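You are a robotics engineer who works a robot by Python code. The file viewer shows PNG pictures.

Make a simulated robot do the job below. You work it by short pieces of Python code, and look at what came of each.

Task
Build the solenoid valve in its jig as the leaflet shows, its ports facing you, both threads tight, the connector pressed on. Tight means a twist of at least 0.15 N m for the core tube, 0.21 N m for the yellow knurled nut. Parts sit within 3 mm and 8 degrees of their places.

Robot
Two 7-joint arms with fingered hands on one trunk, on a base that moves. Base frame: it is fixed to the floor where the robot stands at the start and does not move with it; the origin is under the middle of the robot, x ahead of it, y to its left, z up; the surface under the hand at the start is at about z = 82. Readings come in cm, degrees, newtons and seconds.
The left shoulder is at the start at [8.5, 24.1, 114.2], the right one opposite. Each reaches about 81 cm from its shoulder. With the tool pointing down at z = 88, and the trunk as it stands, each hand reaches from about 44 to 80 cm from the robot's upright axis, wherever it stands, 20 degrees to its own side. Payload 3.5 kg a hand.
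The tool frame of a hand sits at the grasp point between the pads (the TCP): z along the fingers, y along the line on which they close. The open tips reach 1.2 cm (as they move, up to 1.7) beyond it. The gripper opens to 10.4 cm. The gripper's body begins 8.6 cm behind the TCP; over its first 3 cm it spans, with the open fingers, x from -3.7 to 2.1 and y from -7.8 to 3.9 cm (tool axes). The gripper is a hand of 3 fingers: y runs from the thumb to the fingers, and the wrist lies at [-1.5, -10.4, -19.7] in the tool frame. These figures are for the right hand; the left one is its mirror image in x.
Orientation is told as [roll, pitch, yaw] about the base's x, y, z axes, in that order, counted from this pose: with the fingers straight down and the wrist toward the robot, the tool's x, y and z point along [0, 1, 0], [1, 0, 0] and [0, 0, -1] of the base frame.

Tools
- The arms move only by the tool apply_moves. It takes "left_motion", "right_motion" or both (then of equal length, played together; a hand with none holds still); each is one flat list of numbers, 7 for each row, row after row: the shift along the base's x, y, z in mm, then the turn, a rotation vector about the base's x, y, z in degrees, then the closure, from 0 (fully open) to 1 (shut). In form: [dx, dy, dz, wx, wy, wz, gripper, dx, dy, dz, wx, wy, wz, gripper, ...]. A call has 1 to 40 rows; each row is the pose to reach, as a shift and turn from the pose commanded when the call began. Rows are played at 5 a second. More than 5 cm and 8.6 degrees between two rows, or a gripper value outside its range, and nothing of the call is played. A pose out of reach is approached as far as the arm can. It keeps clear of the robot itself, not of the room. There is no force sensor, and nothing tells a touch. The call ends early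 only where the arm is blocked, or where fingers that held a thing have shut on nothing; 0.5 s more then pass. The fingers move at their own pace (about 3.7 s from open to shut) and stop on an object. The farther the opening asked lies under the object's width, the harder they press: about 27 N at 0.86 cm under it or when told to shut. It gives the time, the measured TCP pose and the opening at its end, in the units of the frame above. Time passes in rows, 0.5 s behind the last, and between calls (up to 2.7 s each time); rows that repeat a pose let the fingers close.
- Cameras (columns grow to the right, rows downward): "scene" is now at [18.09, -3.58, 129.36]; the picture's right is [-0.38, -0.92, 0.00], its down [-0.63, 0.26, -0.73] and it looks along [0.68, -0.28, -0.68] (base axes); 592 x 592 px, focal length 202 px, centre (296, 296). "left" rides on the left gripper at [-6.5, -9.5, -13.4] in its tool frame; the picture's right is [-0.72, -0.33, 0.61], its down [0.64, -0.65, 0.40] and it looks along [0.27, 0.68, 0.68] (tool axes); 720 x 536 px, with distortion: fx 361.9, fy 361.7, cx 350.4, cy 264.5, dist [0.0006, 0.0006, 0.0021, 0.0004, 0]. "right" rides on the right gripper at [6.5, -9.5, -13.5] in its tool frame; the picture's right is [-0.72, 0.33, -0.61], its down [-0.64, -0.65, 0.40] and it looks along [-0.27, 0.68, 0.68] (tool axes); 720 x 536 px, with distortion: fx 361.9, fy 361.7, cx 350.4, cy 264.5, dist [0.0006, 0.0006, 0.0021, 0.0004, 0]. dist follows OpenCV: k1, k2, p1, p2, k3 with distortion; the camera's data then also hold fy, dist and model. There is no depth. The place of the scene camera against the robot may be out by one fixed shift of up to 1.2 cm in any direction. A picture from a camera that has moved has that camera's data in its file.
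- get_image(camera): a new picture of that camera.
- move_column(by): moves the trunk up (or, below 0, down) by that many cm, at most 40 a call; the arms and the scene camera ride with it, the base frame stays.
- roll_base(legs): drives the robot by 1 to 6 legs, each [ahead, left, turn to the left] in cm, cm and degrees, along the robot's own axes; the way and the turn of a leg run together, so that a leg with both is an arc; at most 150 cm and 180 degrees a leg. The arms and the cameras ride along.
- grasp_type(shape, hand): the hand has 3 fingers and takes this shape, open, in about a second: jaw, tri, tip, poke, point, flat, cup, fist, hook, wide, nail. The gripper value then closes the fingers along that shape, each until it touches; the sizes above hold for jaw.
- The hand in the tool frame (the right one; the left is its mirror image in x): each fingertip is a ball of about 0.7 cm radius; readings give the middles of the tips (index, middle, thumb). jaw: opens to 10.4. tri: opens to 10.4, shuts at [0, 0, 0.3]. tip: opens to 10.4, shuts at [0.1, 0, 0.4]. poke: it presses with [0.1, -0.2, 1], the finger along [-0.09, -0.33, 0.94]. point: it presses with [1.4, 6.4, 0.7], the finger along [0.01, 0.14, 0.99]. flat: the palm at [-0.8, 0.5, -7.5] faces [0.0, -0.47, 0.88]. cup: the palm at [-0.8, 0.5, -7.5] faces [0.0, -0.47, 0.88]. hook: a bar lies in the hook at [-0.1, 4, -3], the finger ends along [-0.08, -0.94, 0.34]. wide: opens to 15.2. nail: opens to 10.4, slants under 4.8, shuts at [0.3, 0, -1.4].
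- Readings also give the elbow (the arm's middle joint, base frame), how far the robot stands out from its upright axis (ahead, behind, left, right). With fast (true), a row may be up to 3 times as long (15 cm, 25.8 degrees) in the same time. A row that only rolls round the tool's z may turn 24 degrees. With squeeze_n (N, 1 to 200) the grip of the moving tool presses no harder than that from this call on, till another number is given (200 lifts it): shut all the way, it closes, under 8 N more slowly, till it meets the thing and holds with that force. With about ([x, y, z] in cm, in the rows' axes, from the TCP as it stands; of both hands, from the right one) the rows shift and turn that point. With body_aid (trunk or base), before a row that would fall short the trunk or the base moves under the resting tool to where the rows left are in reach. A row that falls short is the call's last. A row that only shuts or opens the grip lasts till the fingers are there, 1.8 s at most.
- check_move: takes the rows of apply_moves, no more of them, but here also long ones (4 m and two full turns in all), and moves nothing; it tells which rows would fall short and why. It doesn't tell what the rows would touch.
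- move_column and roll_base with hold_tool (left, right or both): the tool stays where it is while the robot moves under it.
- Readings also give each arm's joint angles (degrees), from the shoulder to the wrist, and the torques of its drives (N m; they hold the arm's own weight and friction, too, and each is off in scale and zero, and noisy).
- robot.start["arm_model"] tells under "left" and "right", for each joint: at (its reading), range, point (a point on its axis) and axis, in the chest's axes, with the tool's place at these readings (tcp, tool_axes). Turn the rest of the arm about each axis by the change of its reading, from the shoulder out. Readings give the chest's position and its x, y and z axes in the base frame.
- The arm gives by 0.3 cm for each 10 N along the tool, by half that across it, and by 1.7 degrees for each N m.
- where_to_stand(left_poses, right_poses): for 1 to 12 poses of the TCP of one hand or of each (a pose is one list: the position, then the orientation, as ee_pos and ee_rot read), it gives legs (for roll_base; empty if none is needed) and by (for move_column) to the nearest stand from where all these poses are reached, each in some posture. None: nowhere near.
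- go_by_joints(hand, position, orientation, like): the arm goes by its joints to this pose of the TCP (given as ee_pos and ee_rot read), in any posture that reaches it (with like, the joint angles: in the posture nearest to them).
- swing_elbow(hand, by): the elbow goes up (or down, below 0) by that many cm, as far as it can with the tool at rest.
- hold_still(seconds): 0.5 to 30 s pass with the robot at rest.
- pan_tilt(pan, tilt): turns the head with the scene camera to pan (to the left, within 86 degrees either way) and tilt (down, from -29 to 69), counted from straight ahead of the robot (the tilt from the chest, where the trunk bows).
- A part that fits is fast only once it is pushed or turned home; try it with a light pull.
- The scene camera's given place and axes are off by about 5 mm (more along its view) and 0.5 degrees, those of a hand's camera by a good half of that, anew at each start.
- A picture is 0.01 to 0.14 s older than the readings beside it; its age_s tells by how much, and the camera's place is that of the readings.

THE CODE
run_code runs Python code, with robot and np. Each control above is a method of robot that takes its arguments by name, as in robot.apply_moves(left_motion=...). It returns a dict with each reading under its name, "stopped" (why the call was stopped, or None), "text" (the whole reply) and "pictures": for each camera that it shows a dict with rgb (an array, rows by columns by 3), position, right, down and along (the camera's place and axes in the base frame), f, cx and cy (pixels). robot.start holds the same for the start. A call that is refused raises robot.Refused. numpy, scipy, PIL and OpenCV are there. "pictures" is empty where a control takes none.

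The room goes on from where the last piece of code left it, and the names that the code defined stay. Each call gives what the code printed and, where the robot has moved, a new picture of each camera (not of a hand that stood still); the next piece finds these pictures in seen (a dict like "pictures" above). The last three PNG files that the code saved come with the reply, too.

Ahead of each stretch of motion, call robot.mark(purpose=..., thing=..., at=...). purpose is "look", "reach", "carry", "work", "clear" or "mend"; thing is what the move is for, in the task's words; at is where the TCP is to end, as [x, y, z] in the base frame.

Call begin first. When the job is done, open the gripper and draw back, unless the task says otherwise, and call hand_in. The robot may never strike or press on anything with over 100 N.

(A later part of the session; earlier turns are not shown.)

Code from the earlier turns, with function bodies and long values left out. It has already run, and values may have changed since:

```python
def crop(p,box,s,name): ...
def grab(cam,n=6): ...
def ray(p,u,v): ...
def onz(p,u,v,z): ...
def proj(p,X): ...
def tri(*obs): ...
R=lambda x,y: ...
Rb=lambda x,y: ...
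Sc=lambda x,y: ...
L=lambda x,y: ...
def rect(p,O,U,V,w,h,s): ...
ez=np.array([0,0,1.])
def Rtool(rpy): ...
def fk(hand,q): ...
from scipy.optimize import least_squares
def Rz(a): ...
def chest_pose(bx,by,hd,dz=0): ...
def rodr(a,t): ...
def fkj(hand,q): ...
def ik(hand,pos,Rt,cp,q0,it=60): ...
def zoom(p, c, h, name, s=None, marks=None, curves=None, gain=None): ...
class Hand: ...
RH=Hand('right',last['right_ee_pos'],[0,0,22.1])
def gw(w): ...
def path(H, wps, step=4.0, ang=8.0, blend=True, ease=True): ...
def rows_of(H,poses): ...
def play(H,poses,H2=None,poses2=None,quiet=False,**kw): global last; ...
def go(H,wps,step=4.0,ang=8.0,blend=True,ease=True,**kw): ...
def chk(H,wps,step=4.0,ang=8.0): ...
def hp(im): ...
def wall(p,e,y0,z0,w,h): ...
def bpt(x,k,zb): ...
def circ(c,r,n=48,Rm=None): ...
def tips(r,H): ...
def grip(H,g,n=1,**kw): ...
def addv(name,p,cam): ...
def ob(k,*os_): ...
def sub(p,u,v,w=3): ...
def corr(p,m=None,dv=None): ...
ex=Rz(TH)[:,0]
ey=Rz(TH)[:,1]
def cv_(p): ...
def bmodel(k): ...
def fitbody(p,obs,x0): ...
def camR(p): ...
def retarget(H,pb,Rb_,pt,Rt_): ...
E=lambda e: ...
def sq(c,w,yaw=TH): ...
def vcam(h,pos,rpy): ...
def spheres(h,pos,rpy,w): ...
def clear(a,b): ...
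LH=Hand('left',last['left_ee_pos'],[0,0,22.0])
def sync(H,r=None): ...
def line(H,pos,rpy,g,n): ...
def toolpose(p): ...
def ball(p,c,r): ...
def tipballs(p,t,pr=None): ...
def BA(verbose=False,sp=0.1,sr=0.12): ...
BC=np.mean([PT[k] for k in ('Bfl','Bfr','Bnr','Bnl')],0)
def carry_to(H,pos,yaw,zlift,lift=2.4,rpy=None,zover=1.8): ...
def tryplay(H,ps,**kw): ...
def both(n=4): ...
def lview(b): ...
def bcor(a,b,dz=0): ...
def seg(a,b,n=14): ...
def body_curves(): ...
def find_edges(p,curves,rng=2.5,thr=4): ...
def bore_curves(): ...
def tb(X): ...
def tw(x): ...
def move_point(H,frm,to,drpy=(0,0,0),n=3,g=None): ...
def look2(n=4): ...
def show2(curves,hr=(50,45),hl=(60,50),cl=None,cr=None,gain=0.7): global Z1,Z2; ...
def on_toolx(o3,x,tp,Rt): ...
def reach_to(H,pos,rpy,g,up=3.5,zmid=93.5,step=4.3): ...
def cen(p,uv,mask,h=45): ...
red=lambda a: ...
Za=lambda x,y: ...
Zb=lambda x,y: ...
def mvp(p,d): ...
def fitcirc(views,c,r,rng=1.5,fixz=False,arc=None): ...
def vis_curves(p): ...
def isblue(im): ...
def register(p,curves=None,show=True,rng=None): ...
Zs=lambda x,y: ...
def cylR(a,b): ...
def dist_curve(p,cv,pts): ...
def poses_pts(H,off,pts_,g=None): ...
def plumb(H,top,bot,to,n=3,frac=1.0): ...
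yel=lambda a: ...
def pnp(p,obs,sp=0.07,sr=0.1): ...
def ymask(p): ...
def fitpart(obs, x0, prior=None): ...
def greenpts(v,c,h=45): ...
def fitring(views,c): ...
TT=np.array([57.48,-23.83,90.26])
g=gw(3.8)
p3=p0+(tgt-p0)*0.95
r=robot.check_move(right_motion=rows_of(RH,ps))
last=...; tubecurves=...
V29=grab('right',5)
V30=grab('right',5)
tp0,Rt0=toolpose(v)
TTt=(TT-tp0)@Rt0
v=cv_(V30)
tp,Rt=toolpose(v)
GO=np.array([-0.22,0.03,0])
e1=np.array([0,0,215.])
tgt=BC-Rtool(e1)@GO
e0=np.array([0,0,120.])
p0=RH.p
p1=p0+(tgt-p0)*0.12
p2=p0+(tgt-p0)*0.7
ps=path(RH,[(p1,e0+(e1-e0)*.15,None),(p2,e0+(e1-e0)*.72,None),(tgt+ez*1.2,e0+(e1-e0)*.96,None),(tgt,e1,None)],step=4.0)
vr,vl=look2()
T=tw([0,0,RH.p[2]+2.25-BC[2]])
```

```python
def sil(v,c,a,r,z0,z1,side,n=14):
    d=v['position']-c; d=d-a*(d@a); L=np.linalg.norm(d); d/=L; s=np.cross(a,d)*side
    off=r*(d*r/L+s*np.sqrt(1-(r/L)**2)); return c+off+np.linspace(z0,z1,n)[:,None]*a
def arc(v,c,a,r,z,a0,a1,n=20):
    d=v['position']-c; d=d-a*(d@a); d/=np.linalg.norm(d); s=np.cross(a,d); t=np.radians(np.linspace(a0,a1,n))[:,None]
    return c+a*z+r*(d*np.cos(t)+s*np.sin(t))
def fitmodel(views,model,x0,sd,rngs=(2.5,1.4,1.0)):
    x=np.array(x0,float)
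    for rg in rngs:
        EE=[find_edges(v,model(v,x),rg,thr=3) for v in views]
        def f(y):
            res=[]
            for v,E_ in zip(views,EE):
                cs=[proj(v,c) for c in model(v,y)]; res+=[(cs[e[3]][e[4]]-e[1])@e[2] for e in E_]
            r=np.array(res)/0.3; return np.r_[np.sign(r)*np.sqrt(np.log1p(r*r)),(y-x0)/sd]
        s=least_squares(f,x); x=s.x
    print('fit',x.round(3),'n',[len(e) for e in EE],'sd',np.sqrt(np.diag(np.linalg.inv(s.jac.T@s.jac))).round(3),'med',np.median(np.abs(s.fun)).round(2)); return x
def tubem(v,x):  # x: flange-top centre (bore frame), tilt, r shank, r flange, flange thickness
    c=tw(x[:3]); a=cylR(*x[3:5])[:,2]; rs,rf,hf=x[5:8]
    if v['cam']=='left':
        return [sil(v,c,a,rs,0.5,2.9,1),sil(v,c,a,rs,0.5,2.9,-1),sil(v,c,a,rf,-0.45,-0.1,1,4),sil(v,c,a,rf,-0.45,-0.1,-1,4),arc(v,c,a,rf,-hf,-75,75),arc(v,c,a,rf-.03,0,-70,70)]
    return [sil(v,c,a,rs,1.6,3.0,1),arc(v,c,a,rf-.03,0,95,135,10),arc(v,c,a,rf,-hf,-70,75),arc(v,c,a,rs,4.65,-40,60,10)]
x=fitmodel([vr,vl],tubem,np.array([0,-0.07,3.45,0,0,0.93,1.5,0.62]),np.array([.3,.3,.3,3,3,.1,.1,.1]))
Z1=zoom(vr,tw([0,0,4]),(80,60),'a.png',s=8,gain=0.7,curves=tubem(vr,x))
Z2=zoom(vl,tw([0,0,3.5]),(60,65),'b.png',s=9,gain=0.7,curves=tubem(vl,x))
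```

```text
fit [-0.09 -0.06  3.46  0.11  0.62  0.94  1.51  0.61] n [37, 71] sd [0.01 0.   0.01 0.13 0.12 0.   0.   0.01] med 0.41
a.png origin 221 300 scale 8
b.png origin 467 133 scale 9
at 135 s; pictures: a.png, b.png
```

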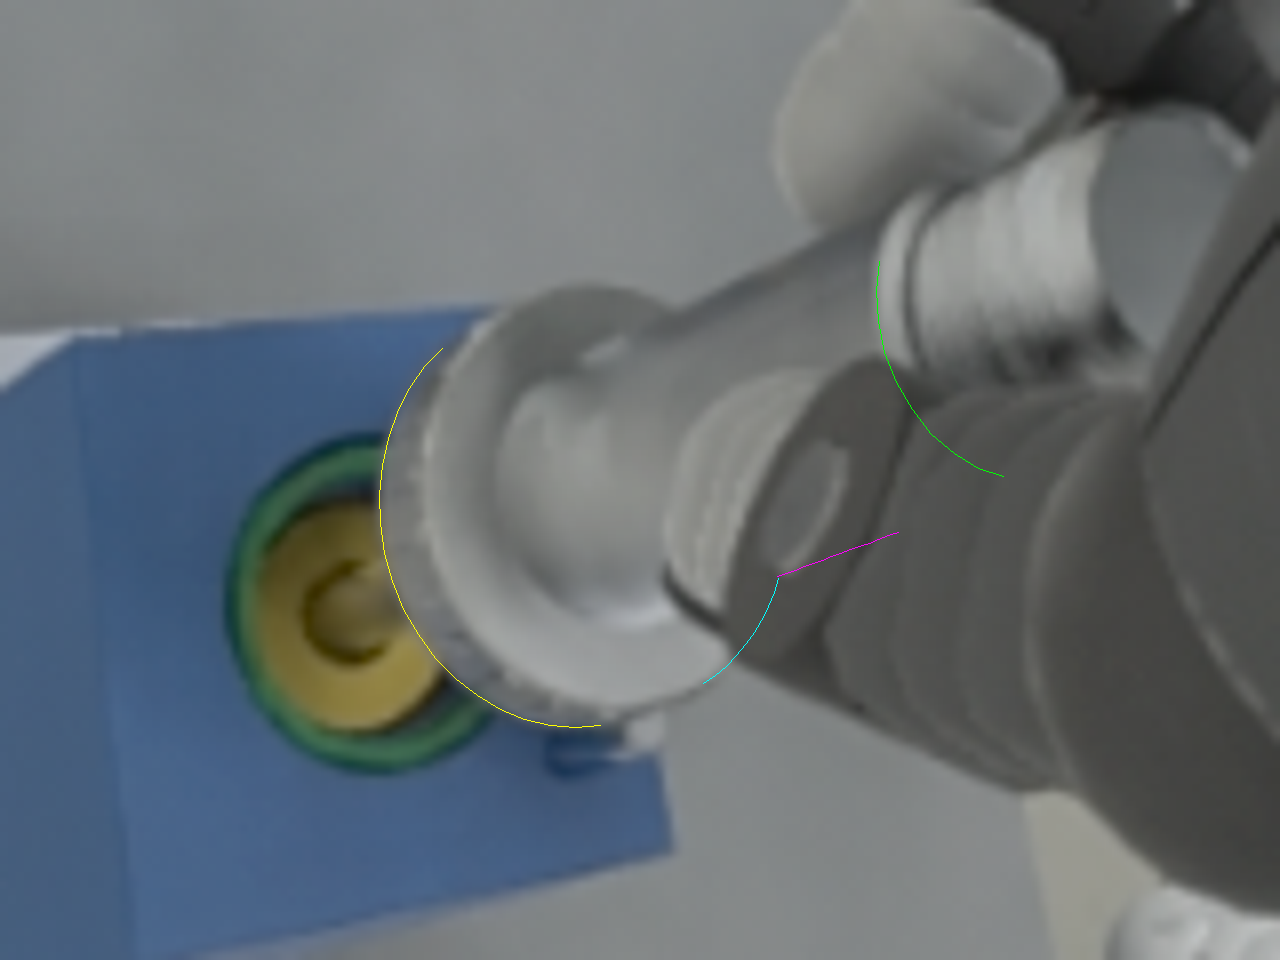

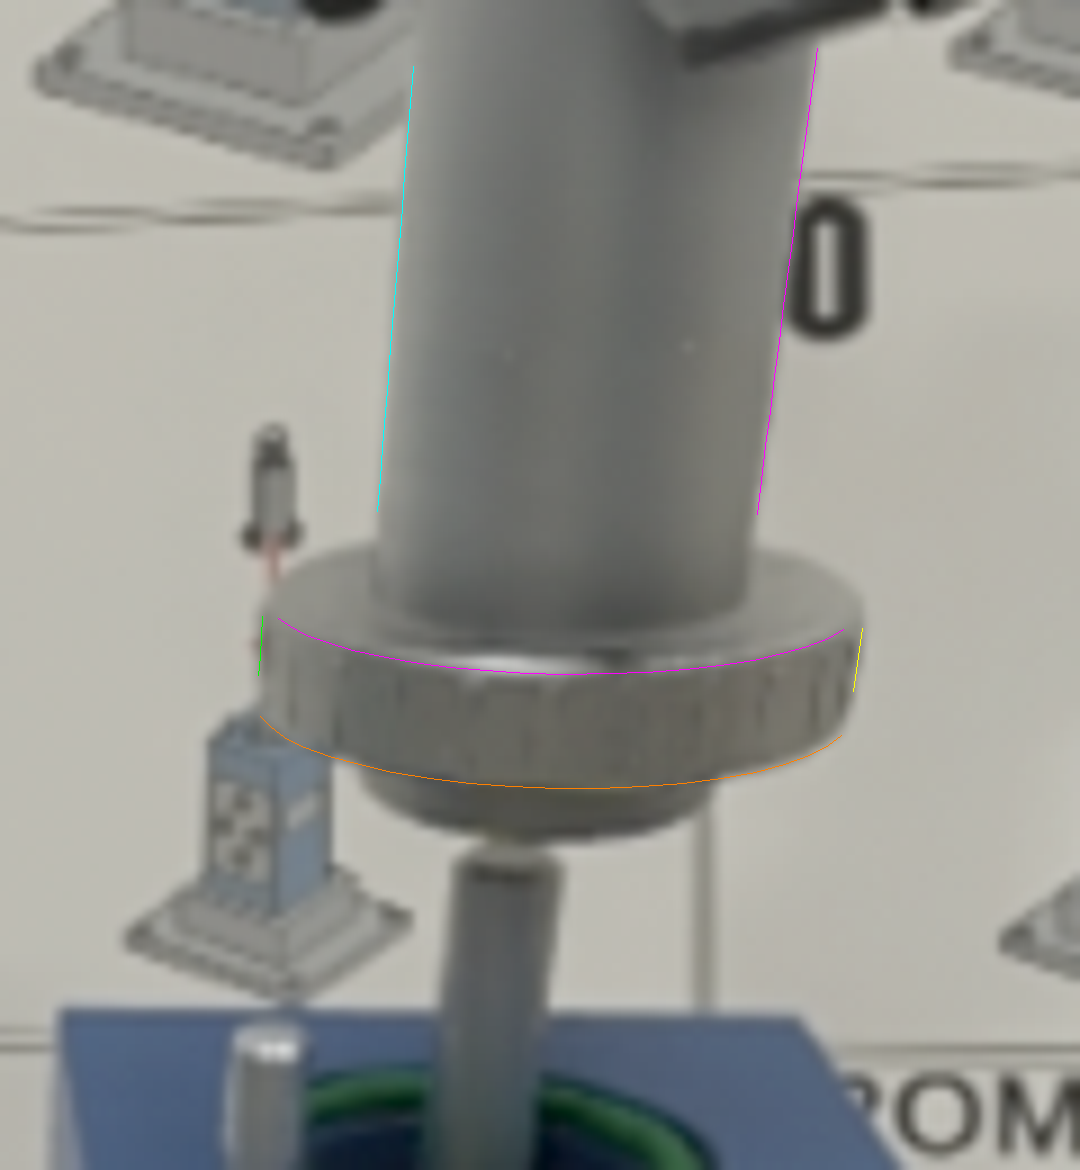

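```python
def tubem(v,x):
    c=tw(x[:3]); a=cylR(*x[3:5])[:,2]; rs,rf,hf=0.94,1.51,0.61
    if v['cam']=='left':
        return [sil(v,c,a,rs,0.5,2.7,1),sil(v,c,a,rs,0.5,2.7,-1),sil(v,c,a,rf,-0.45,-0.1,1,4),sil(v,c,a,rf,-0.45,-0.1,-1,4),arc(v,c,a,rf,-hf,-75,75),arc(v,c,a,rf-.03,0,-70,70)]
    return [sil(v,c,a,rs,1.6,3.0,-1),arc(v,c,a,rf-.03,0,-125,-90,10),arc(v,c,a,rf,-hf,-70,75),arc(v,c,a,rs,4.65,-70,0,10)]
SD5=np.array([.3,.3,.3,3,3])
x=fitmodel([vr,vl],tubem,x[:5],SD5)
d=-(ex*x[0]+ey*x[1]); p0=RH.p.copy()
ps=[np.r_[p0+d-ez*dz,0,0,215,1] for dz in (0.15,0.5,0.9,1.4,1.9)]
play(RH,ps)
vr,vl=look2()
x=fitmodel([vr,vl],tubem,np.array([0,0,x[2]-1.9,0,0.5]),SD5)
def showt(z=2.5):
    global Z1,Z2
    Z1=zoom(vr,tw([0,0,z]),(80,60),'a.png',s=7,gain=0.7,curves=tubem(vr,x))
    Z2=zoom(vl,tw([0,0,z]),(60,65),'b.png',s=8,gain=0.7,curves=tubem(vl,x))
showt()
```

```text
fit [-0.1  -0.06  3.46  0.27  0.69] n [52, 70] sd [0.01 0.   0.   0.1  0.1 ] med 0.33
right t 136.4 cmd [ 61.2    3.07 101.2    0.     0.   215.     1.  ] 
   meas [61.08, 2.89, 101.32] [0.3, 0.0, -145.0] w 1.29 
   tips [[0.52, 1.08, 0.37], [-1.18, 1.17, 0.24], [-0.05, -1.28, 0.14]] 
   q [71.0, -0.9, -97.5, 39.3, 99.9, -102.7, -151.2] tq [15.35, -1.55, 3.07, -0.73, 0.13, -0.56, 0.06] elbow [55.18, -12.19, 130.79]
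reg right 66 [ 0.04 -0.04 -0.1  -0.01 -0.04 -0.01] med px 0.1
reg left 50 [ 0.01  0.01  0.07 -0.03 -0.    0.02] med px 0.1
fit [ 0.04  0.05  1.55  0.41 -1.06] n [50, 65] sd [0.01 0.   0.   0.1  0.11] med 0.37
a.png origin 228 298 scale 7
b.png origin 464 152 scale 8
at 137 s; pictures: scene, right, a.png, b.png
```

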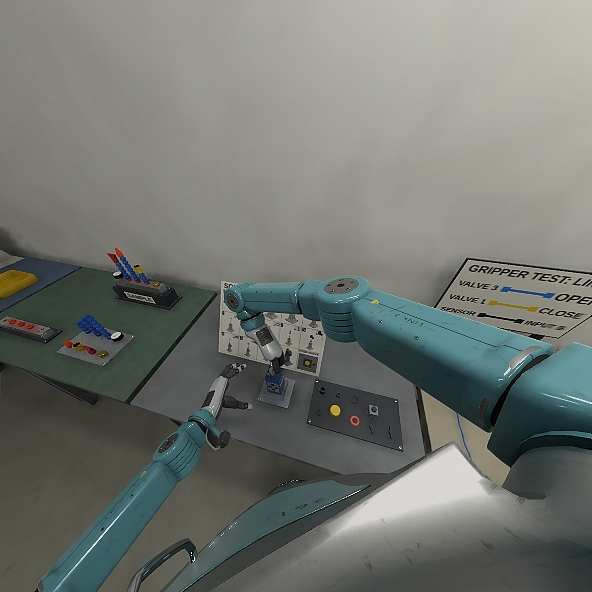

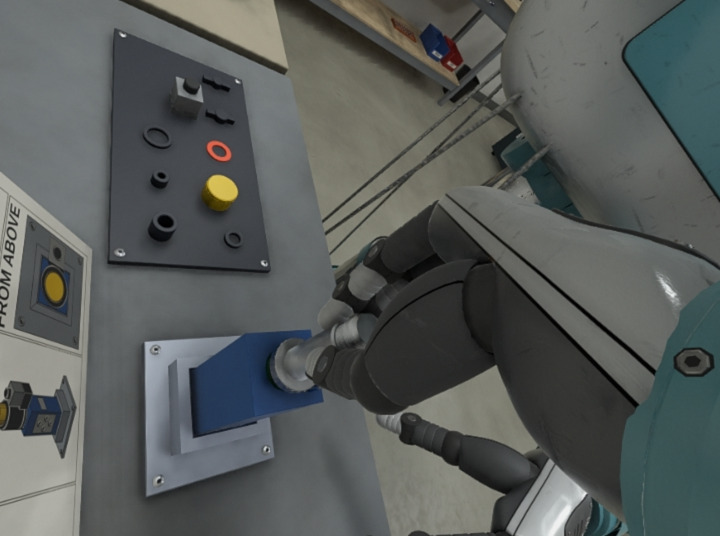

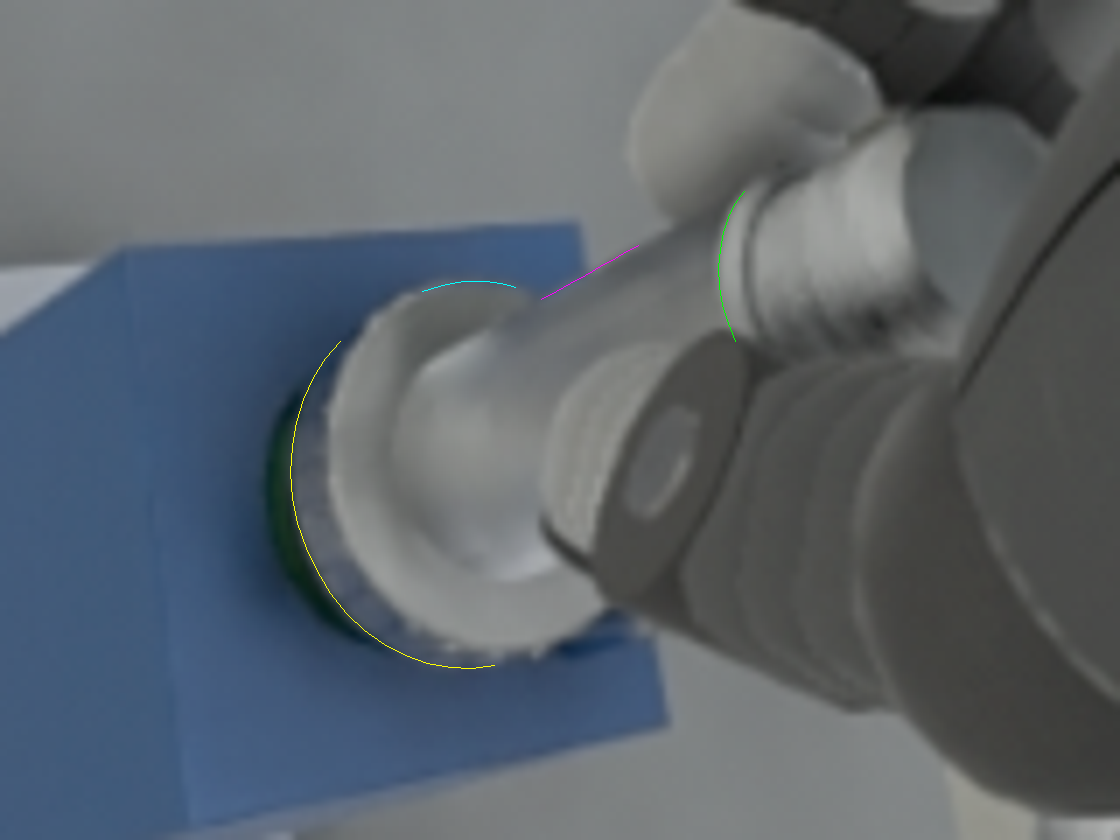

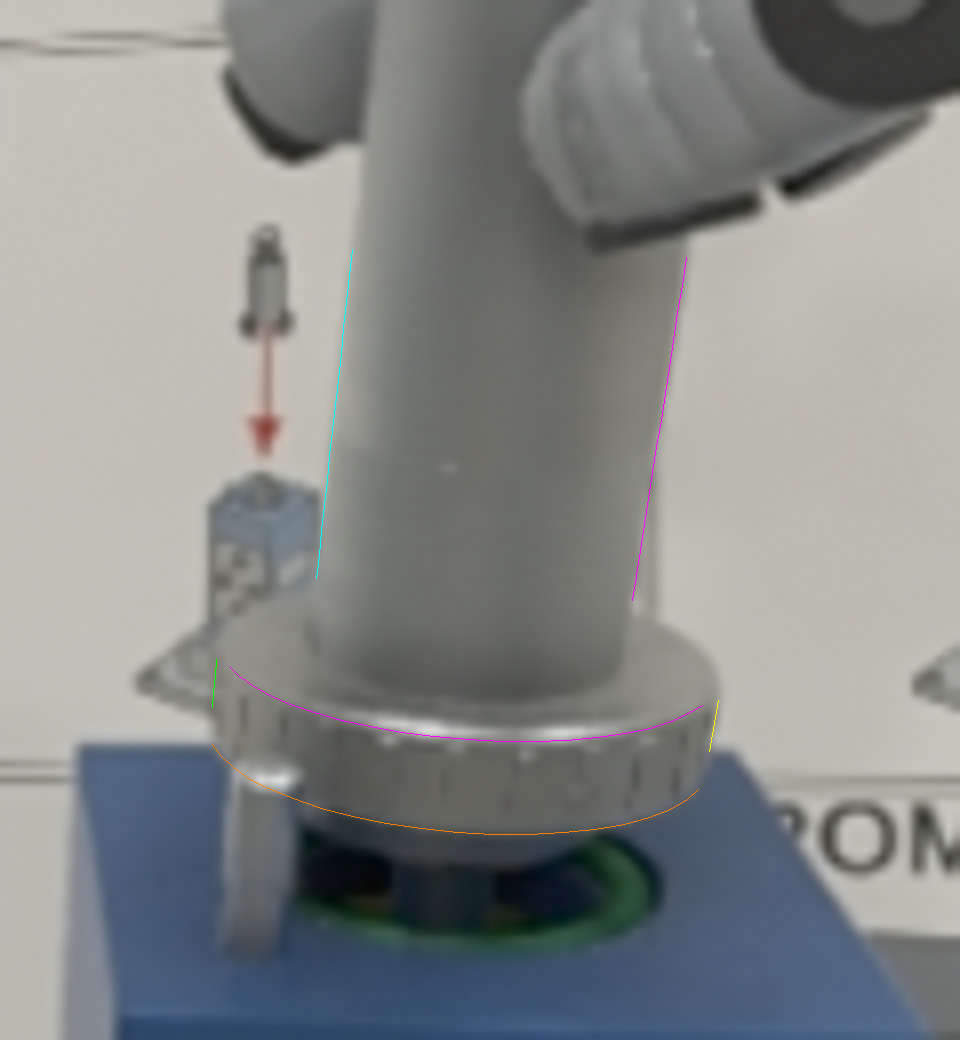

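```python
d=-ex*0.03-ey*0.06; p0=RH.p.copy()
ps=[np.r_[p0+d-ez*dz,0,0,215,1] for dz in (0.2,0.45,0.7)]
play(RH,ps)
vr,vl=look2()
x=fitmodel([vr,vl],tubem,np.array([0,0,x[2]-0.68,0,-0.5]),SD5)
showt(2)
```

```text
right t 137.3 cmd [ 61.16   3.02 100.5    0.     0.   215.     1.  ] 
   meas [61.08, 3.03, 100.88] [0.4, 0.1, -145.0] w 1.29 
   tips [[0.52, 1.08, 0.37], [-1.18, 1.17, 0.24], [-0.05, -1.28, 0.14]] 
   q [70.5, -1.6, -97.6, 37.9, 99.5, -102.4, -151.9] tq [12.37, -1.21, 2.87, -0.46, 0.12, -0.16, 0.0] elbow [55.11, -12.22, 130.68]
reg right 66 [ 0.04 -0.09 -0.05 -0.02 -0.03  0.03] med px 0.1
reg left 49 [-0.01  0.01  0.08 -0.04 -0.01  0.02] med px 0.11
fit [ 0.07 -0.06  0.88 -1.53  1.06] n [35, 44] sd [0.01 0.01 0.01 0.24 0.14] med 0.72
a.png origin 227 298 scale 7
b.png origin 463 161 scale 8
at 137 s; pictures: scene, right, a.png, b.png
```

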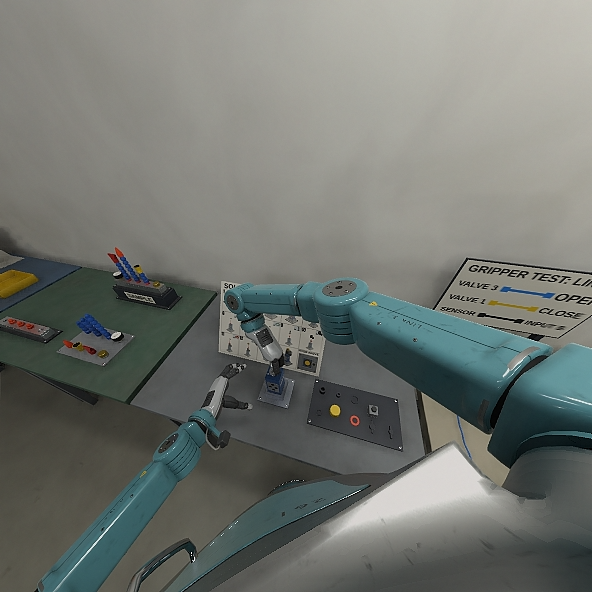

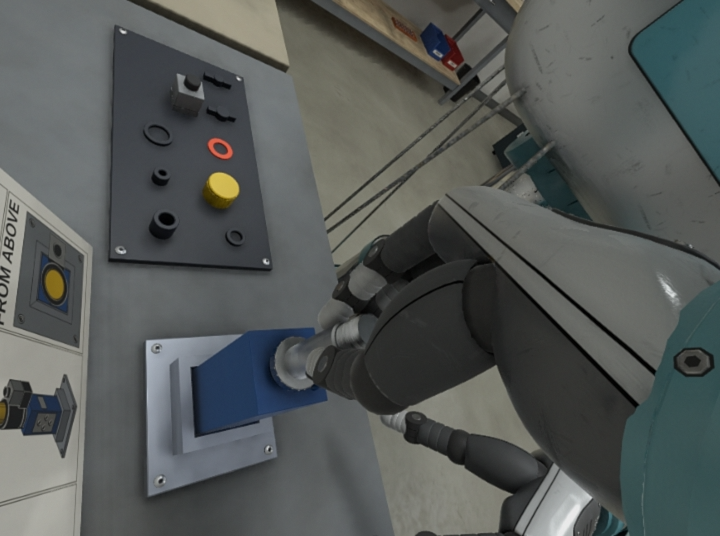

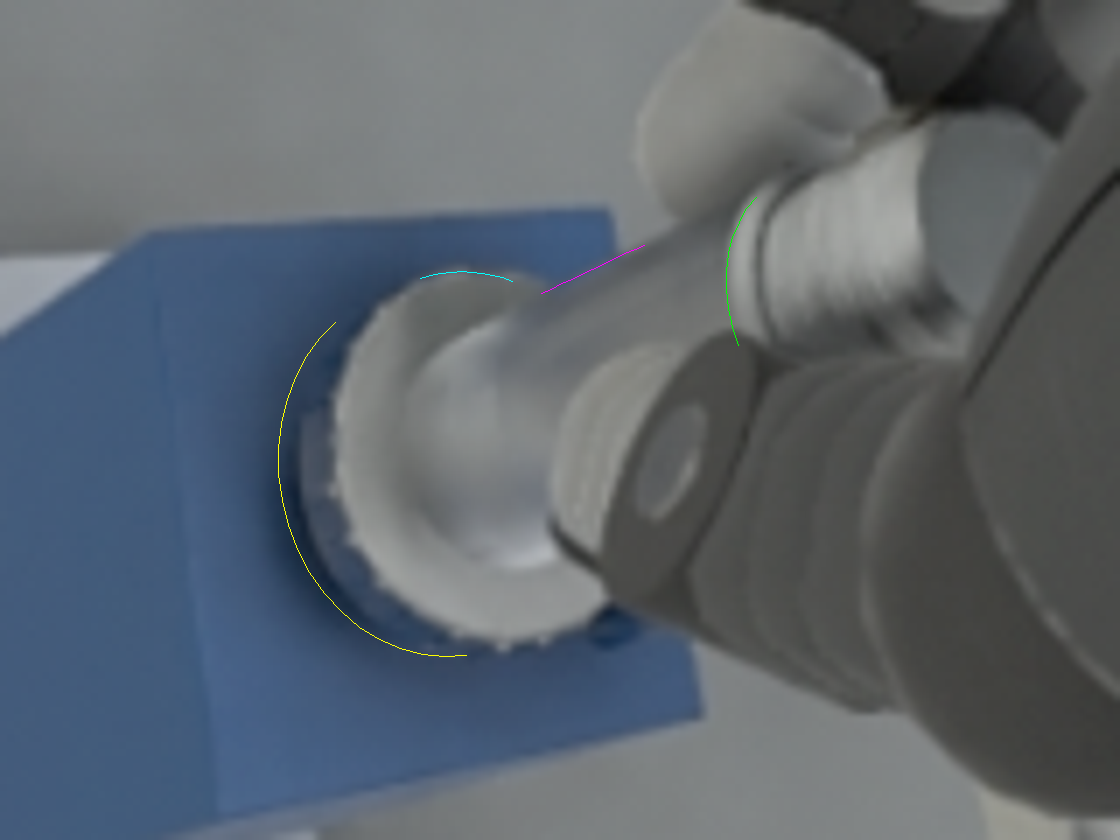

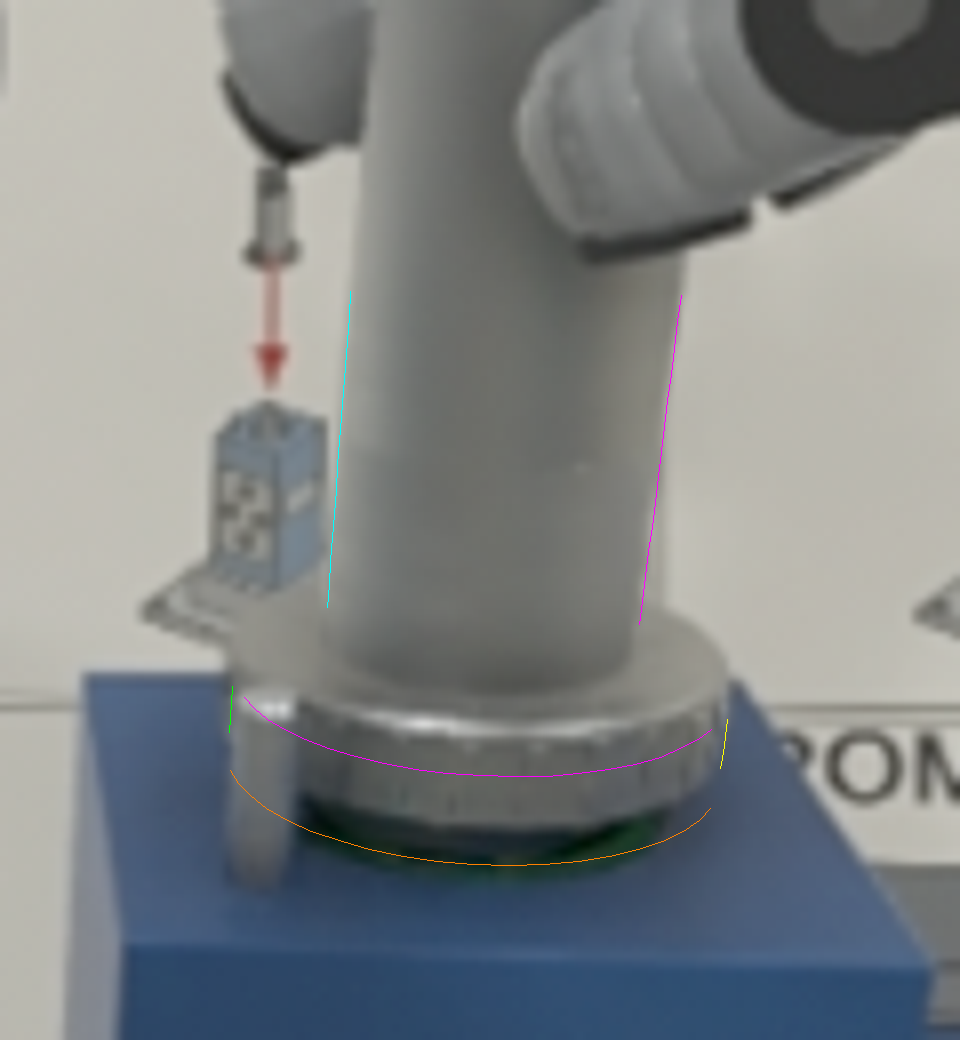

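```python
x=fitmodel([vr,vl],tubem,np.array([0,-0.05,1.12,0,0.5]),SD5)
tp,Rt=toolpose(vr); a=cylR(*x[3:5])[:,2]
print('tool',tb(tp),'tube at grip height in tool',(tw(x[:3])+a*3.8-tp)@Rt,'foot',tb(tw(x[:3])-a*1.1))
Z2=zoom(vl,tw([0,0,0.6]),(45,30),'b.png',s=14,gain=0.5,curves=[arc(vl,tw(x[:3]),a,0.93,-1.12,-90,-60,5),arc(vl,tw(x[:3]),a,0.93,-1.12,60,90,5)])
print(robot.get_image(camera='left').keys()); print(last.keys())
```

```text
fit [ 0.04 -0.01  1.15 -1.5   0.18] n [47, 67] sd [0.01 0.01 0.   0.11 0.14] med 0.55
tool [ 0.34 -0.17  5.19] tube at grip height in tool [-0.41  0.13  0.23] foot [ 0.07 -0.02  0.05]
b.png origin 475 221 scale 14
dict_keys(['stopped', 'text', 'taken', 'pictures'])
dict_keys(['stopped', 'text', 'time', 'left_ee_pos', 'left_ee_rot', 'left_gripper_width', 'left_shape', 'left_fingertips', 'left_joint angles', 'left_joint torques', 'left_elbow', 'right_ee_pos', 'right_ee_rot', 'right_gripper_width', 'right_shape', 'right_fingertips', 'right_joint angles', 'right_joint torques', 'right_elbow', "right joints allow a turn about the tool's z of", 'trunk travel left (down, up)', 'robot x, y, heading', 'stands out', 'chest position', 'chest axes', 'head pan, tilt', 'pictures'])
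at 137 s; pictures: b.png
```

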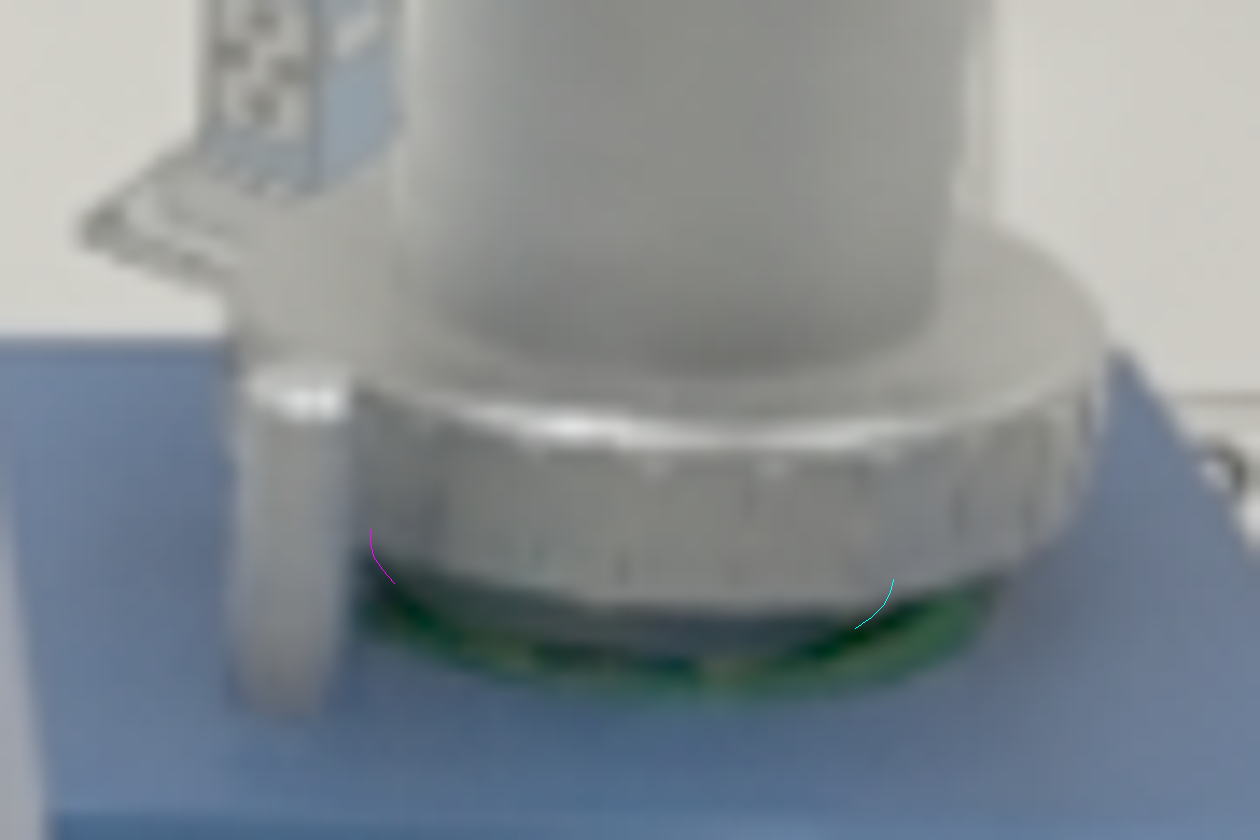

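```python
print(last["right joints allow a turn about the tool's z of"])
GO=np.array([-0.37,0.07,0]); CC=np.array([60.93,3.25,0])
def twist(y1,z1,g,step=8.5,C=None,off=None,ease=True):
    C=CC if C is None else C; off=GO if off is None else off
    y0=RH.yaw; c0=RH.p+RH.R@off; T=abs(y1-y0)/step
    n=int(np.ceil(T+(1 if ease else 0))); w=np.ones(n)
    if ease and n>2: w[0]=w[-1]=.5
    out=[]
    for u in np.cumsum(w)/w.sum():
        y=y0+(y1-y0)*u; k=min(1,abs(y-y0)/60); c=c0+(C-c0)*k; p=c-Rtool([0,0,y])@off; p[2]=RH.p[2]+(z1-RH.p[2])*u
        out.append(np.r_[p,0,0,y,g])
    return out
robot.mark(purpose='work',thing='core tube',at=[61.2,3.1,100.5])
tryplay(RH,twist(60,100.5,1.0))
vr,vl=look2()
x=fitmodel([vr,vl],tubem,np.array([0,0,1.05,0,0.]),SD5)
showt(2)
```

```text
[120.0, -30.0]
right t 141.7 cmd [ 60.57   3.37 100.5    0.     0.    60.     1.  ] 
   meas [60.59, 3.34, 100.7] [0.1, -0.2, 59.9] w 1.19 
   tips [[0.73, 1.01, 0.36], [-1.08, 1.21, 0.37], [0.04, -1.45, 0.17]] 
   q [54.1, 39.3, -85.7, 108.0, 31.8, -50.7, 43.4] tq [10.33, -0.22, 5.41, 2.29, -0.25, 0.82, 0.13] elbow [55.5, -33.85, 126.5]
reg right 55 [ 0.01  0.04 -0.03 -0.    0.    0.  ] med px 0.17
reg left 54 [ 0.   -0.01  0.08 -0.03 -0.    0.01] med px 0.19
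fit [-0.01  0.02  1.08 -0.23 -0.44] n [43, 64] sd [0.01 0.   0.01 0.11 0.12] med 0.56
a.png origin 225 299 scale 7
b.png origin 463 161 scale 8
at 142 s; pictures: scene, right, a.png, b.png
```

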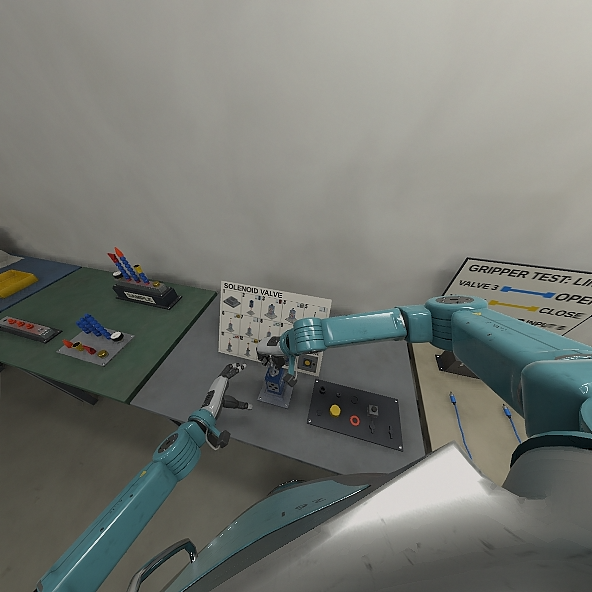

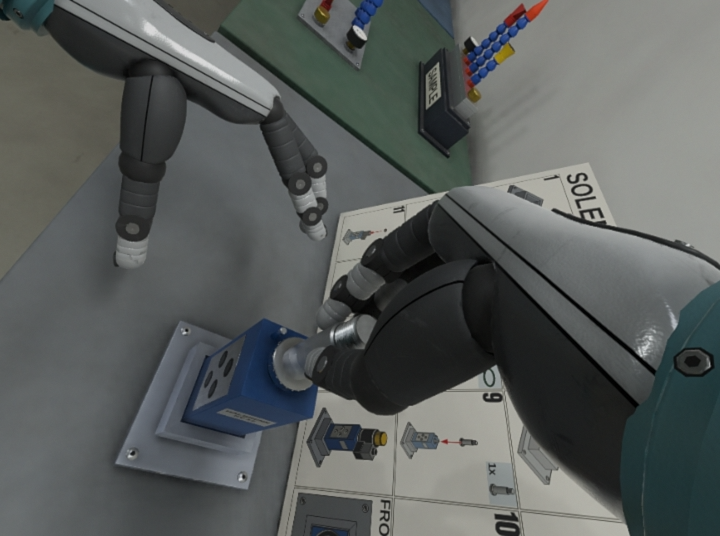

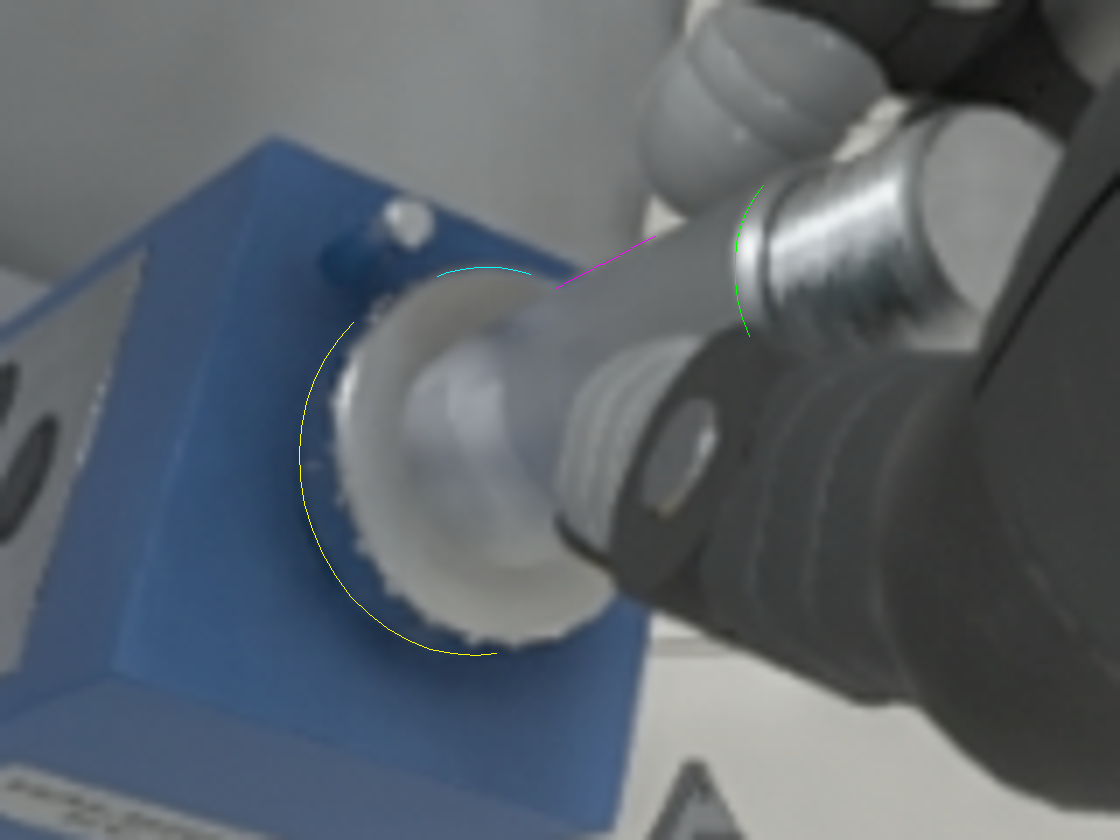

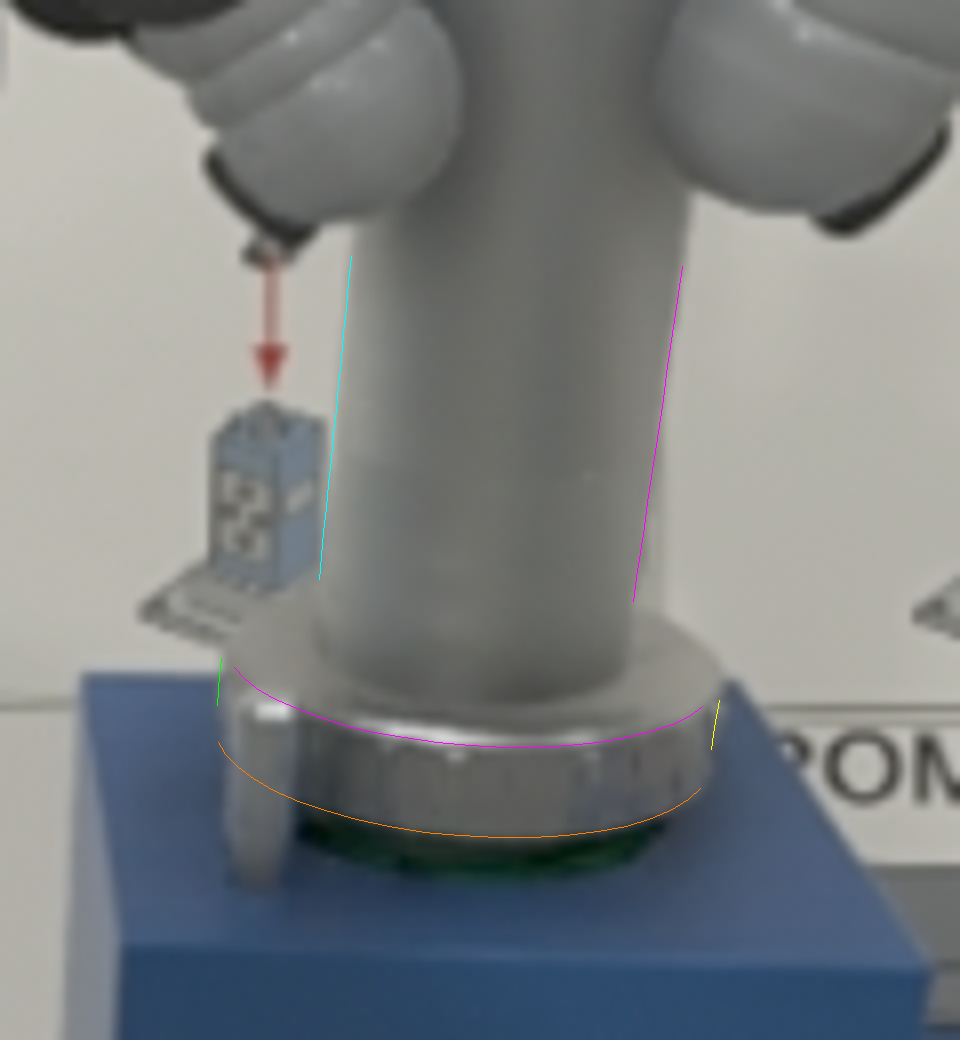

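```python
ps=twist(-70,100.43,1.0,step=12)
print([round(clear(spheres('right',q[:3],q[3:6],3.5),spheres('left',LH.p,LH.rpy(),10.4)),1) for q in ps])
try: tryplay(RH,ps)
except robot.Refused as e:
    print('refused',e); tryplay(RH,twist(-70,100.43,1.0))
vr,vl=look2()
x=fitmodel([vr,vl],tubem,np.array([0,0,1.02,0,0.]),SD5)
tp,Rt=toolpose(vr); print('axis in tool',(tw([0,0,4.9])-tp)@Rt, last["right joints allow a turn about the tool's z of"])
showt(2)
```

```text
[np.float64(5.9), np.float64(6.1), np.float64(6.4), np.float64(6.7), np.float64(6.6), np.float64(7.2), np.float64(8.1), np.float64(7.7), np.float64(7.2), np.float64(6.8), np.float64(6.5), np.float64(6.4)]
right t 144.5 cmd [ 61.25   3.44 100.43   0.     0.   -70.     1.  ] 
   meas [61.29, 3.46, 100.68] [0.5, -0.3, -70.1] w 1.3 
   tips [[0.47, 1.11, 0.33], [-0.99, 1.3, 0.34], [0.09, -1.28, 0.27]] 
   q [60.8, 2.3, -87.5, 69.4, 47.9, -115.7, 159.1] tq [12.17, -3.13, 4.2, 0.56, -0.39, 0.33, 0.1] elbow [53.93, -14.24, 126.13]
reg right 65 [-0.04  0.01 -0.1   0.05  0.02 -0.02] med px 0.2
reg left 44 [-0.01 -0.06  0.05 -0.02 -0.   -0.02] med px 0.1
fit [ 0.01  0.01  1.01 -0.1   0.2 ] n [48, 61] sd [0.01 0.   0.   0.12 0.12] med 0.36
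axis in tool [-0.38  0.15  0.27] [20.0, -160.0]
a.png origin 228 298 scale 7
b.png origin 462 161 scale 8
at 144 s; pictures: scene, right, a.png, b.png
```

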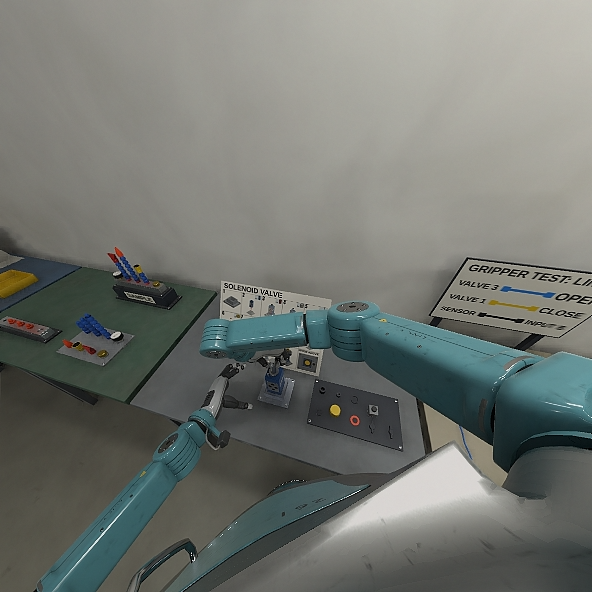

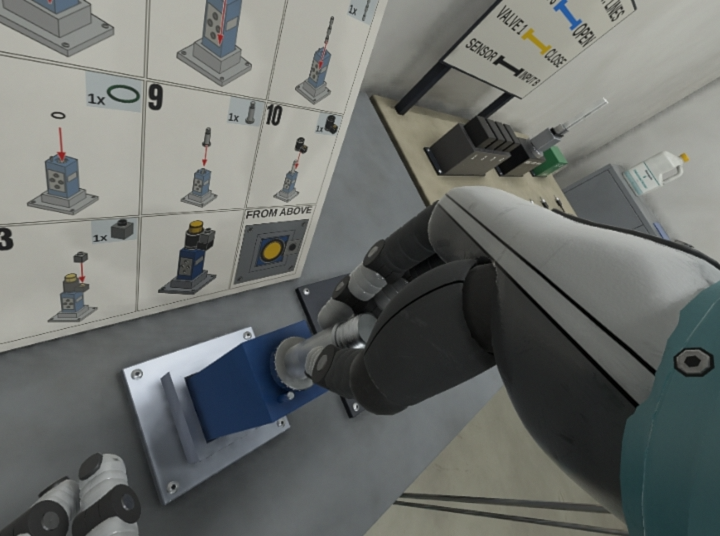

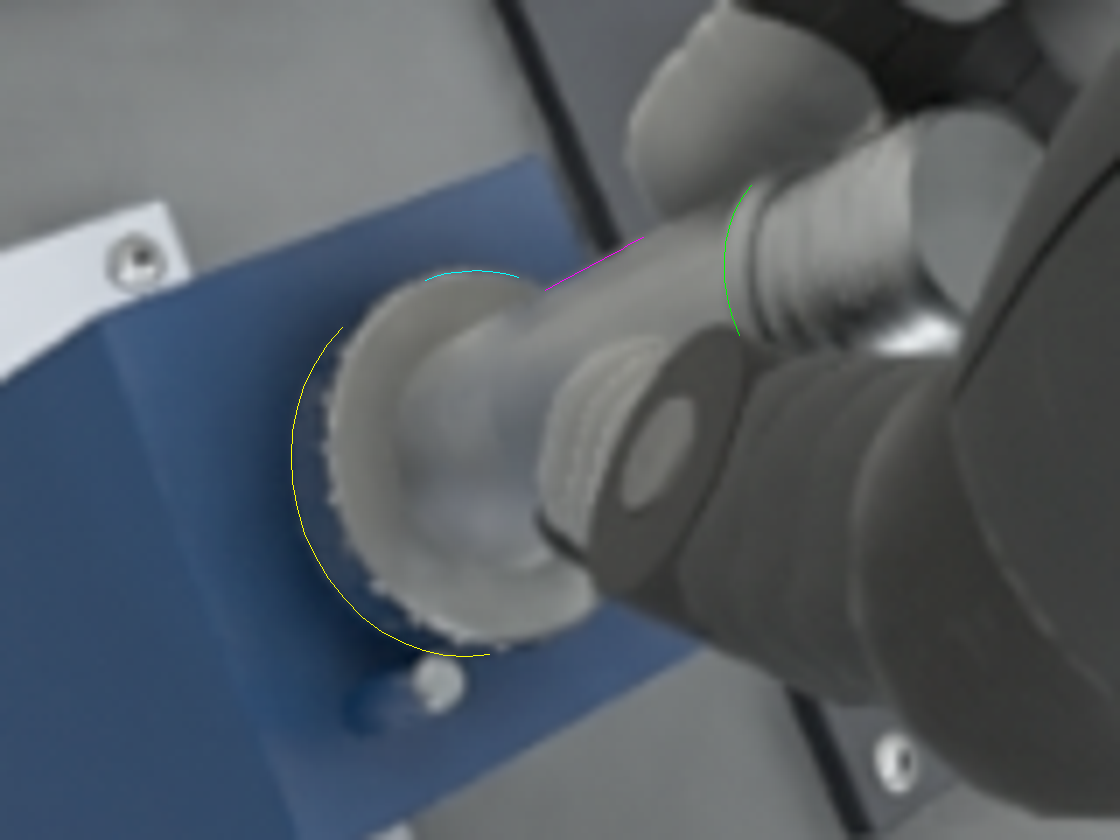

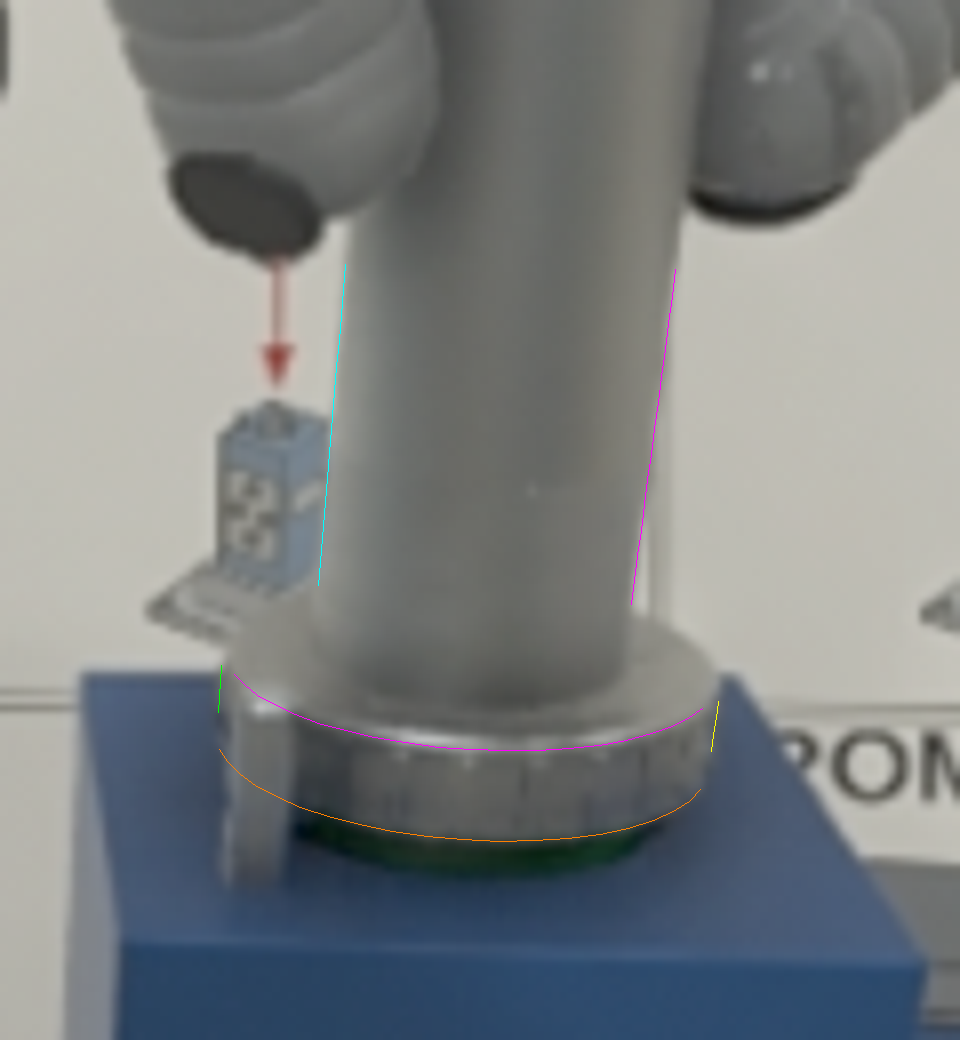

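```python
GO=np.array([-0.3,0.06,0])
def rewind(y1,z,wopen,wpre,step=22):
    g=gw(wopen); q0=np.r_[RH.p,0,0,RH.yaw,g]
    ps=[q0]+twist(y1,z,g,step=step)
    ps[-1][6]=gw(wpre)
    q=ps[-1].copy(); q[6]=1.0
    return ps+[q]
tryplay(RH,rewind(220,100.45,3.6,3.0))
tryplay(RH,twist(-60,100.3,1.0,step=14))
vr,vl=look2()
x=fitmodel([vr,vl],tubem,np.array([0,0,0.9,0,0.]),SD5)
tp,Rt=toolpose(vr); print('axis in tool',(tw([0,0,4.9])-tp)@Rt)
showt(2)
```

```text
right hand would fall short: row 11, 12, 13, 14, 15, 16, 17 (row 11: joint 6, 7 at its end (1 is at the shoulder); short by 0.1 cm and 145.0 degrees; another posture of the arm reaches the last pose; with body_aid the robot looks for a place from which the rows are in reach)
right fingertips at the last pose, as now bent (base frame): [[60.6, 2.0, 100.2], [59.5, 3.0, 100.2], [62.2, 3.9, 100.4]]
Traceback (most recent call last):
  File "code105", line 8, in <module>
    tryplay(RH,rewind(220,100.45,3.6,3.0))
    ~~~~~~~^^^^^^^^^^^^^^^^^^^^^^^^^^^^^^^
  File "code35", line 12, in tryplay
    if 'every row' not in r['text']: print(r['text']); raise RuntimeError('not in reach')
                                                       ^^^^^^^^^^^^^^^^^^^^^^^^^^^^^^^^^^
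RuntimeError: not in reach
at 144 s; pictures: scene
```

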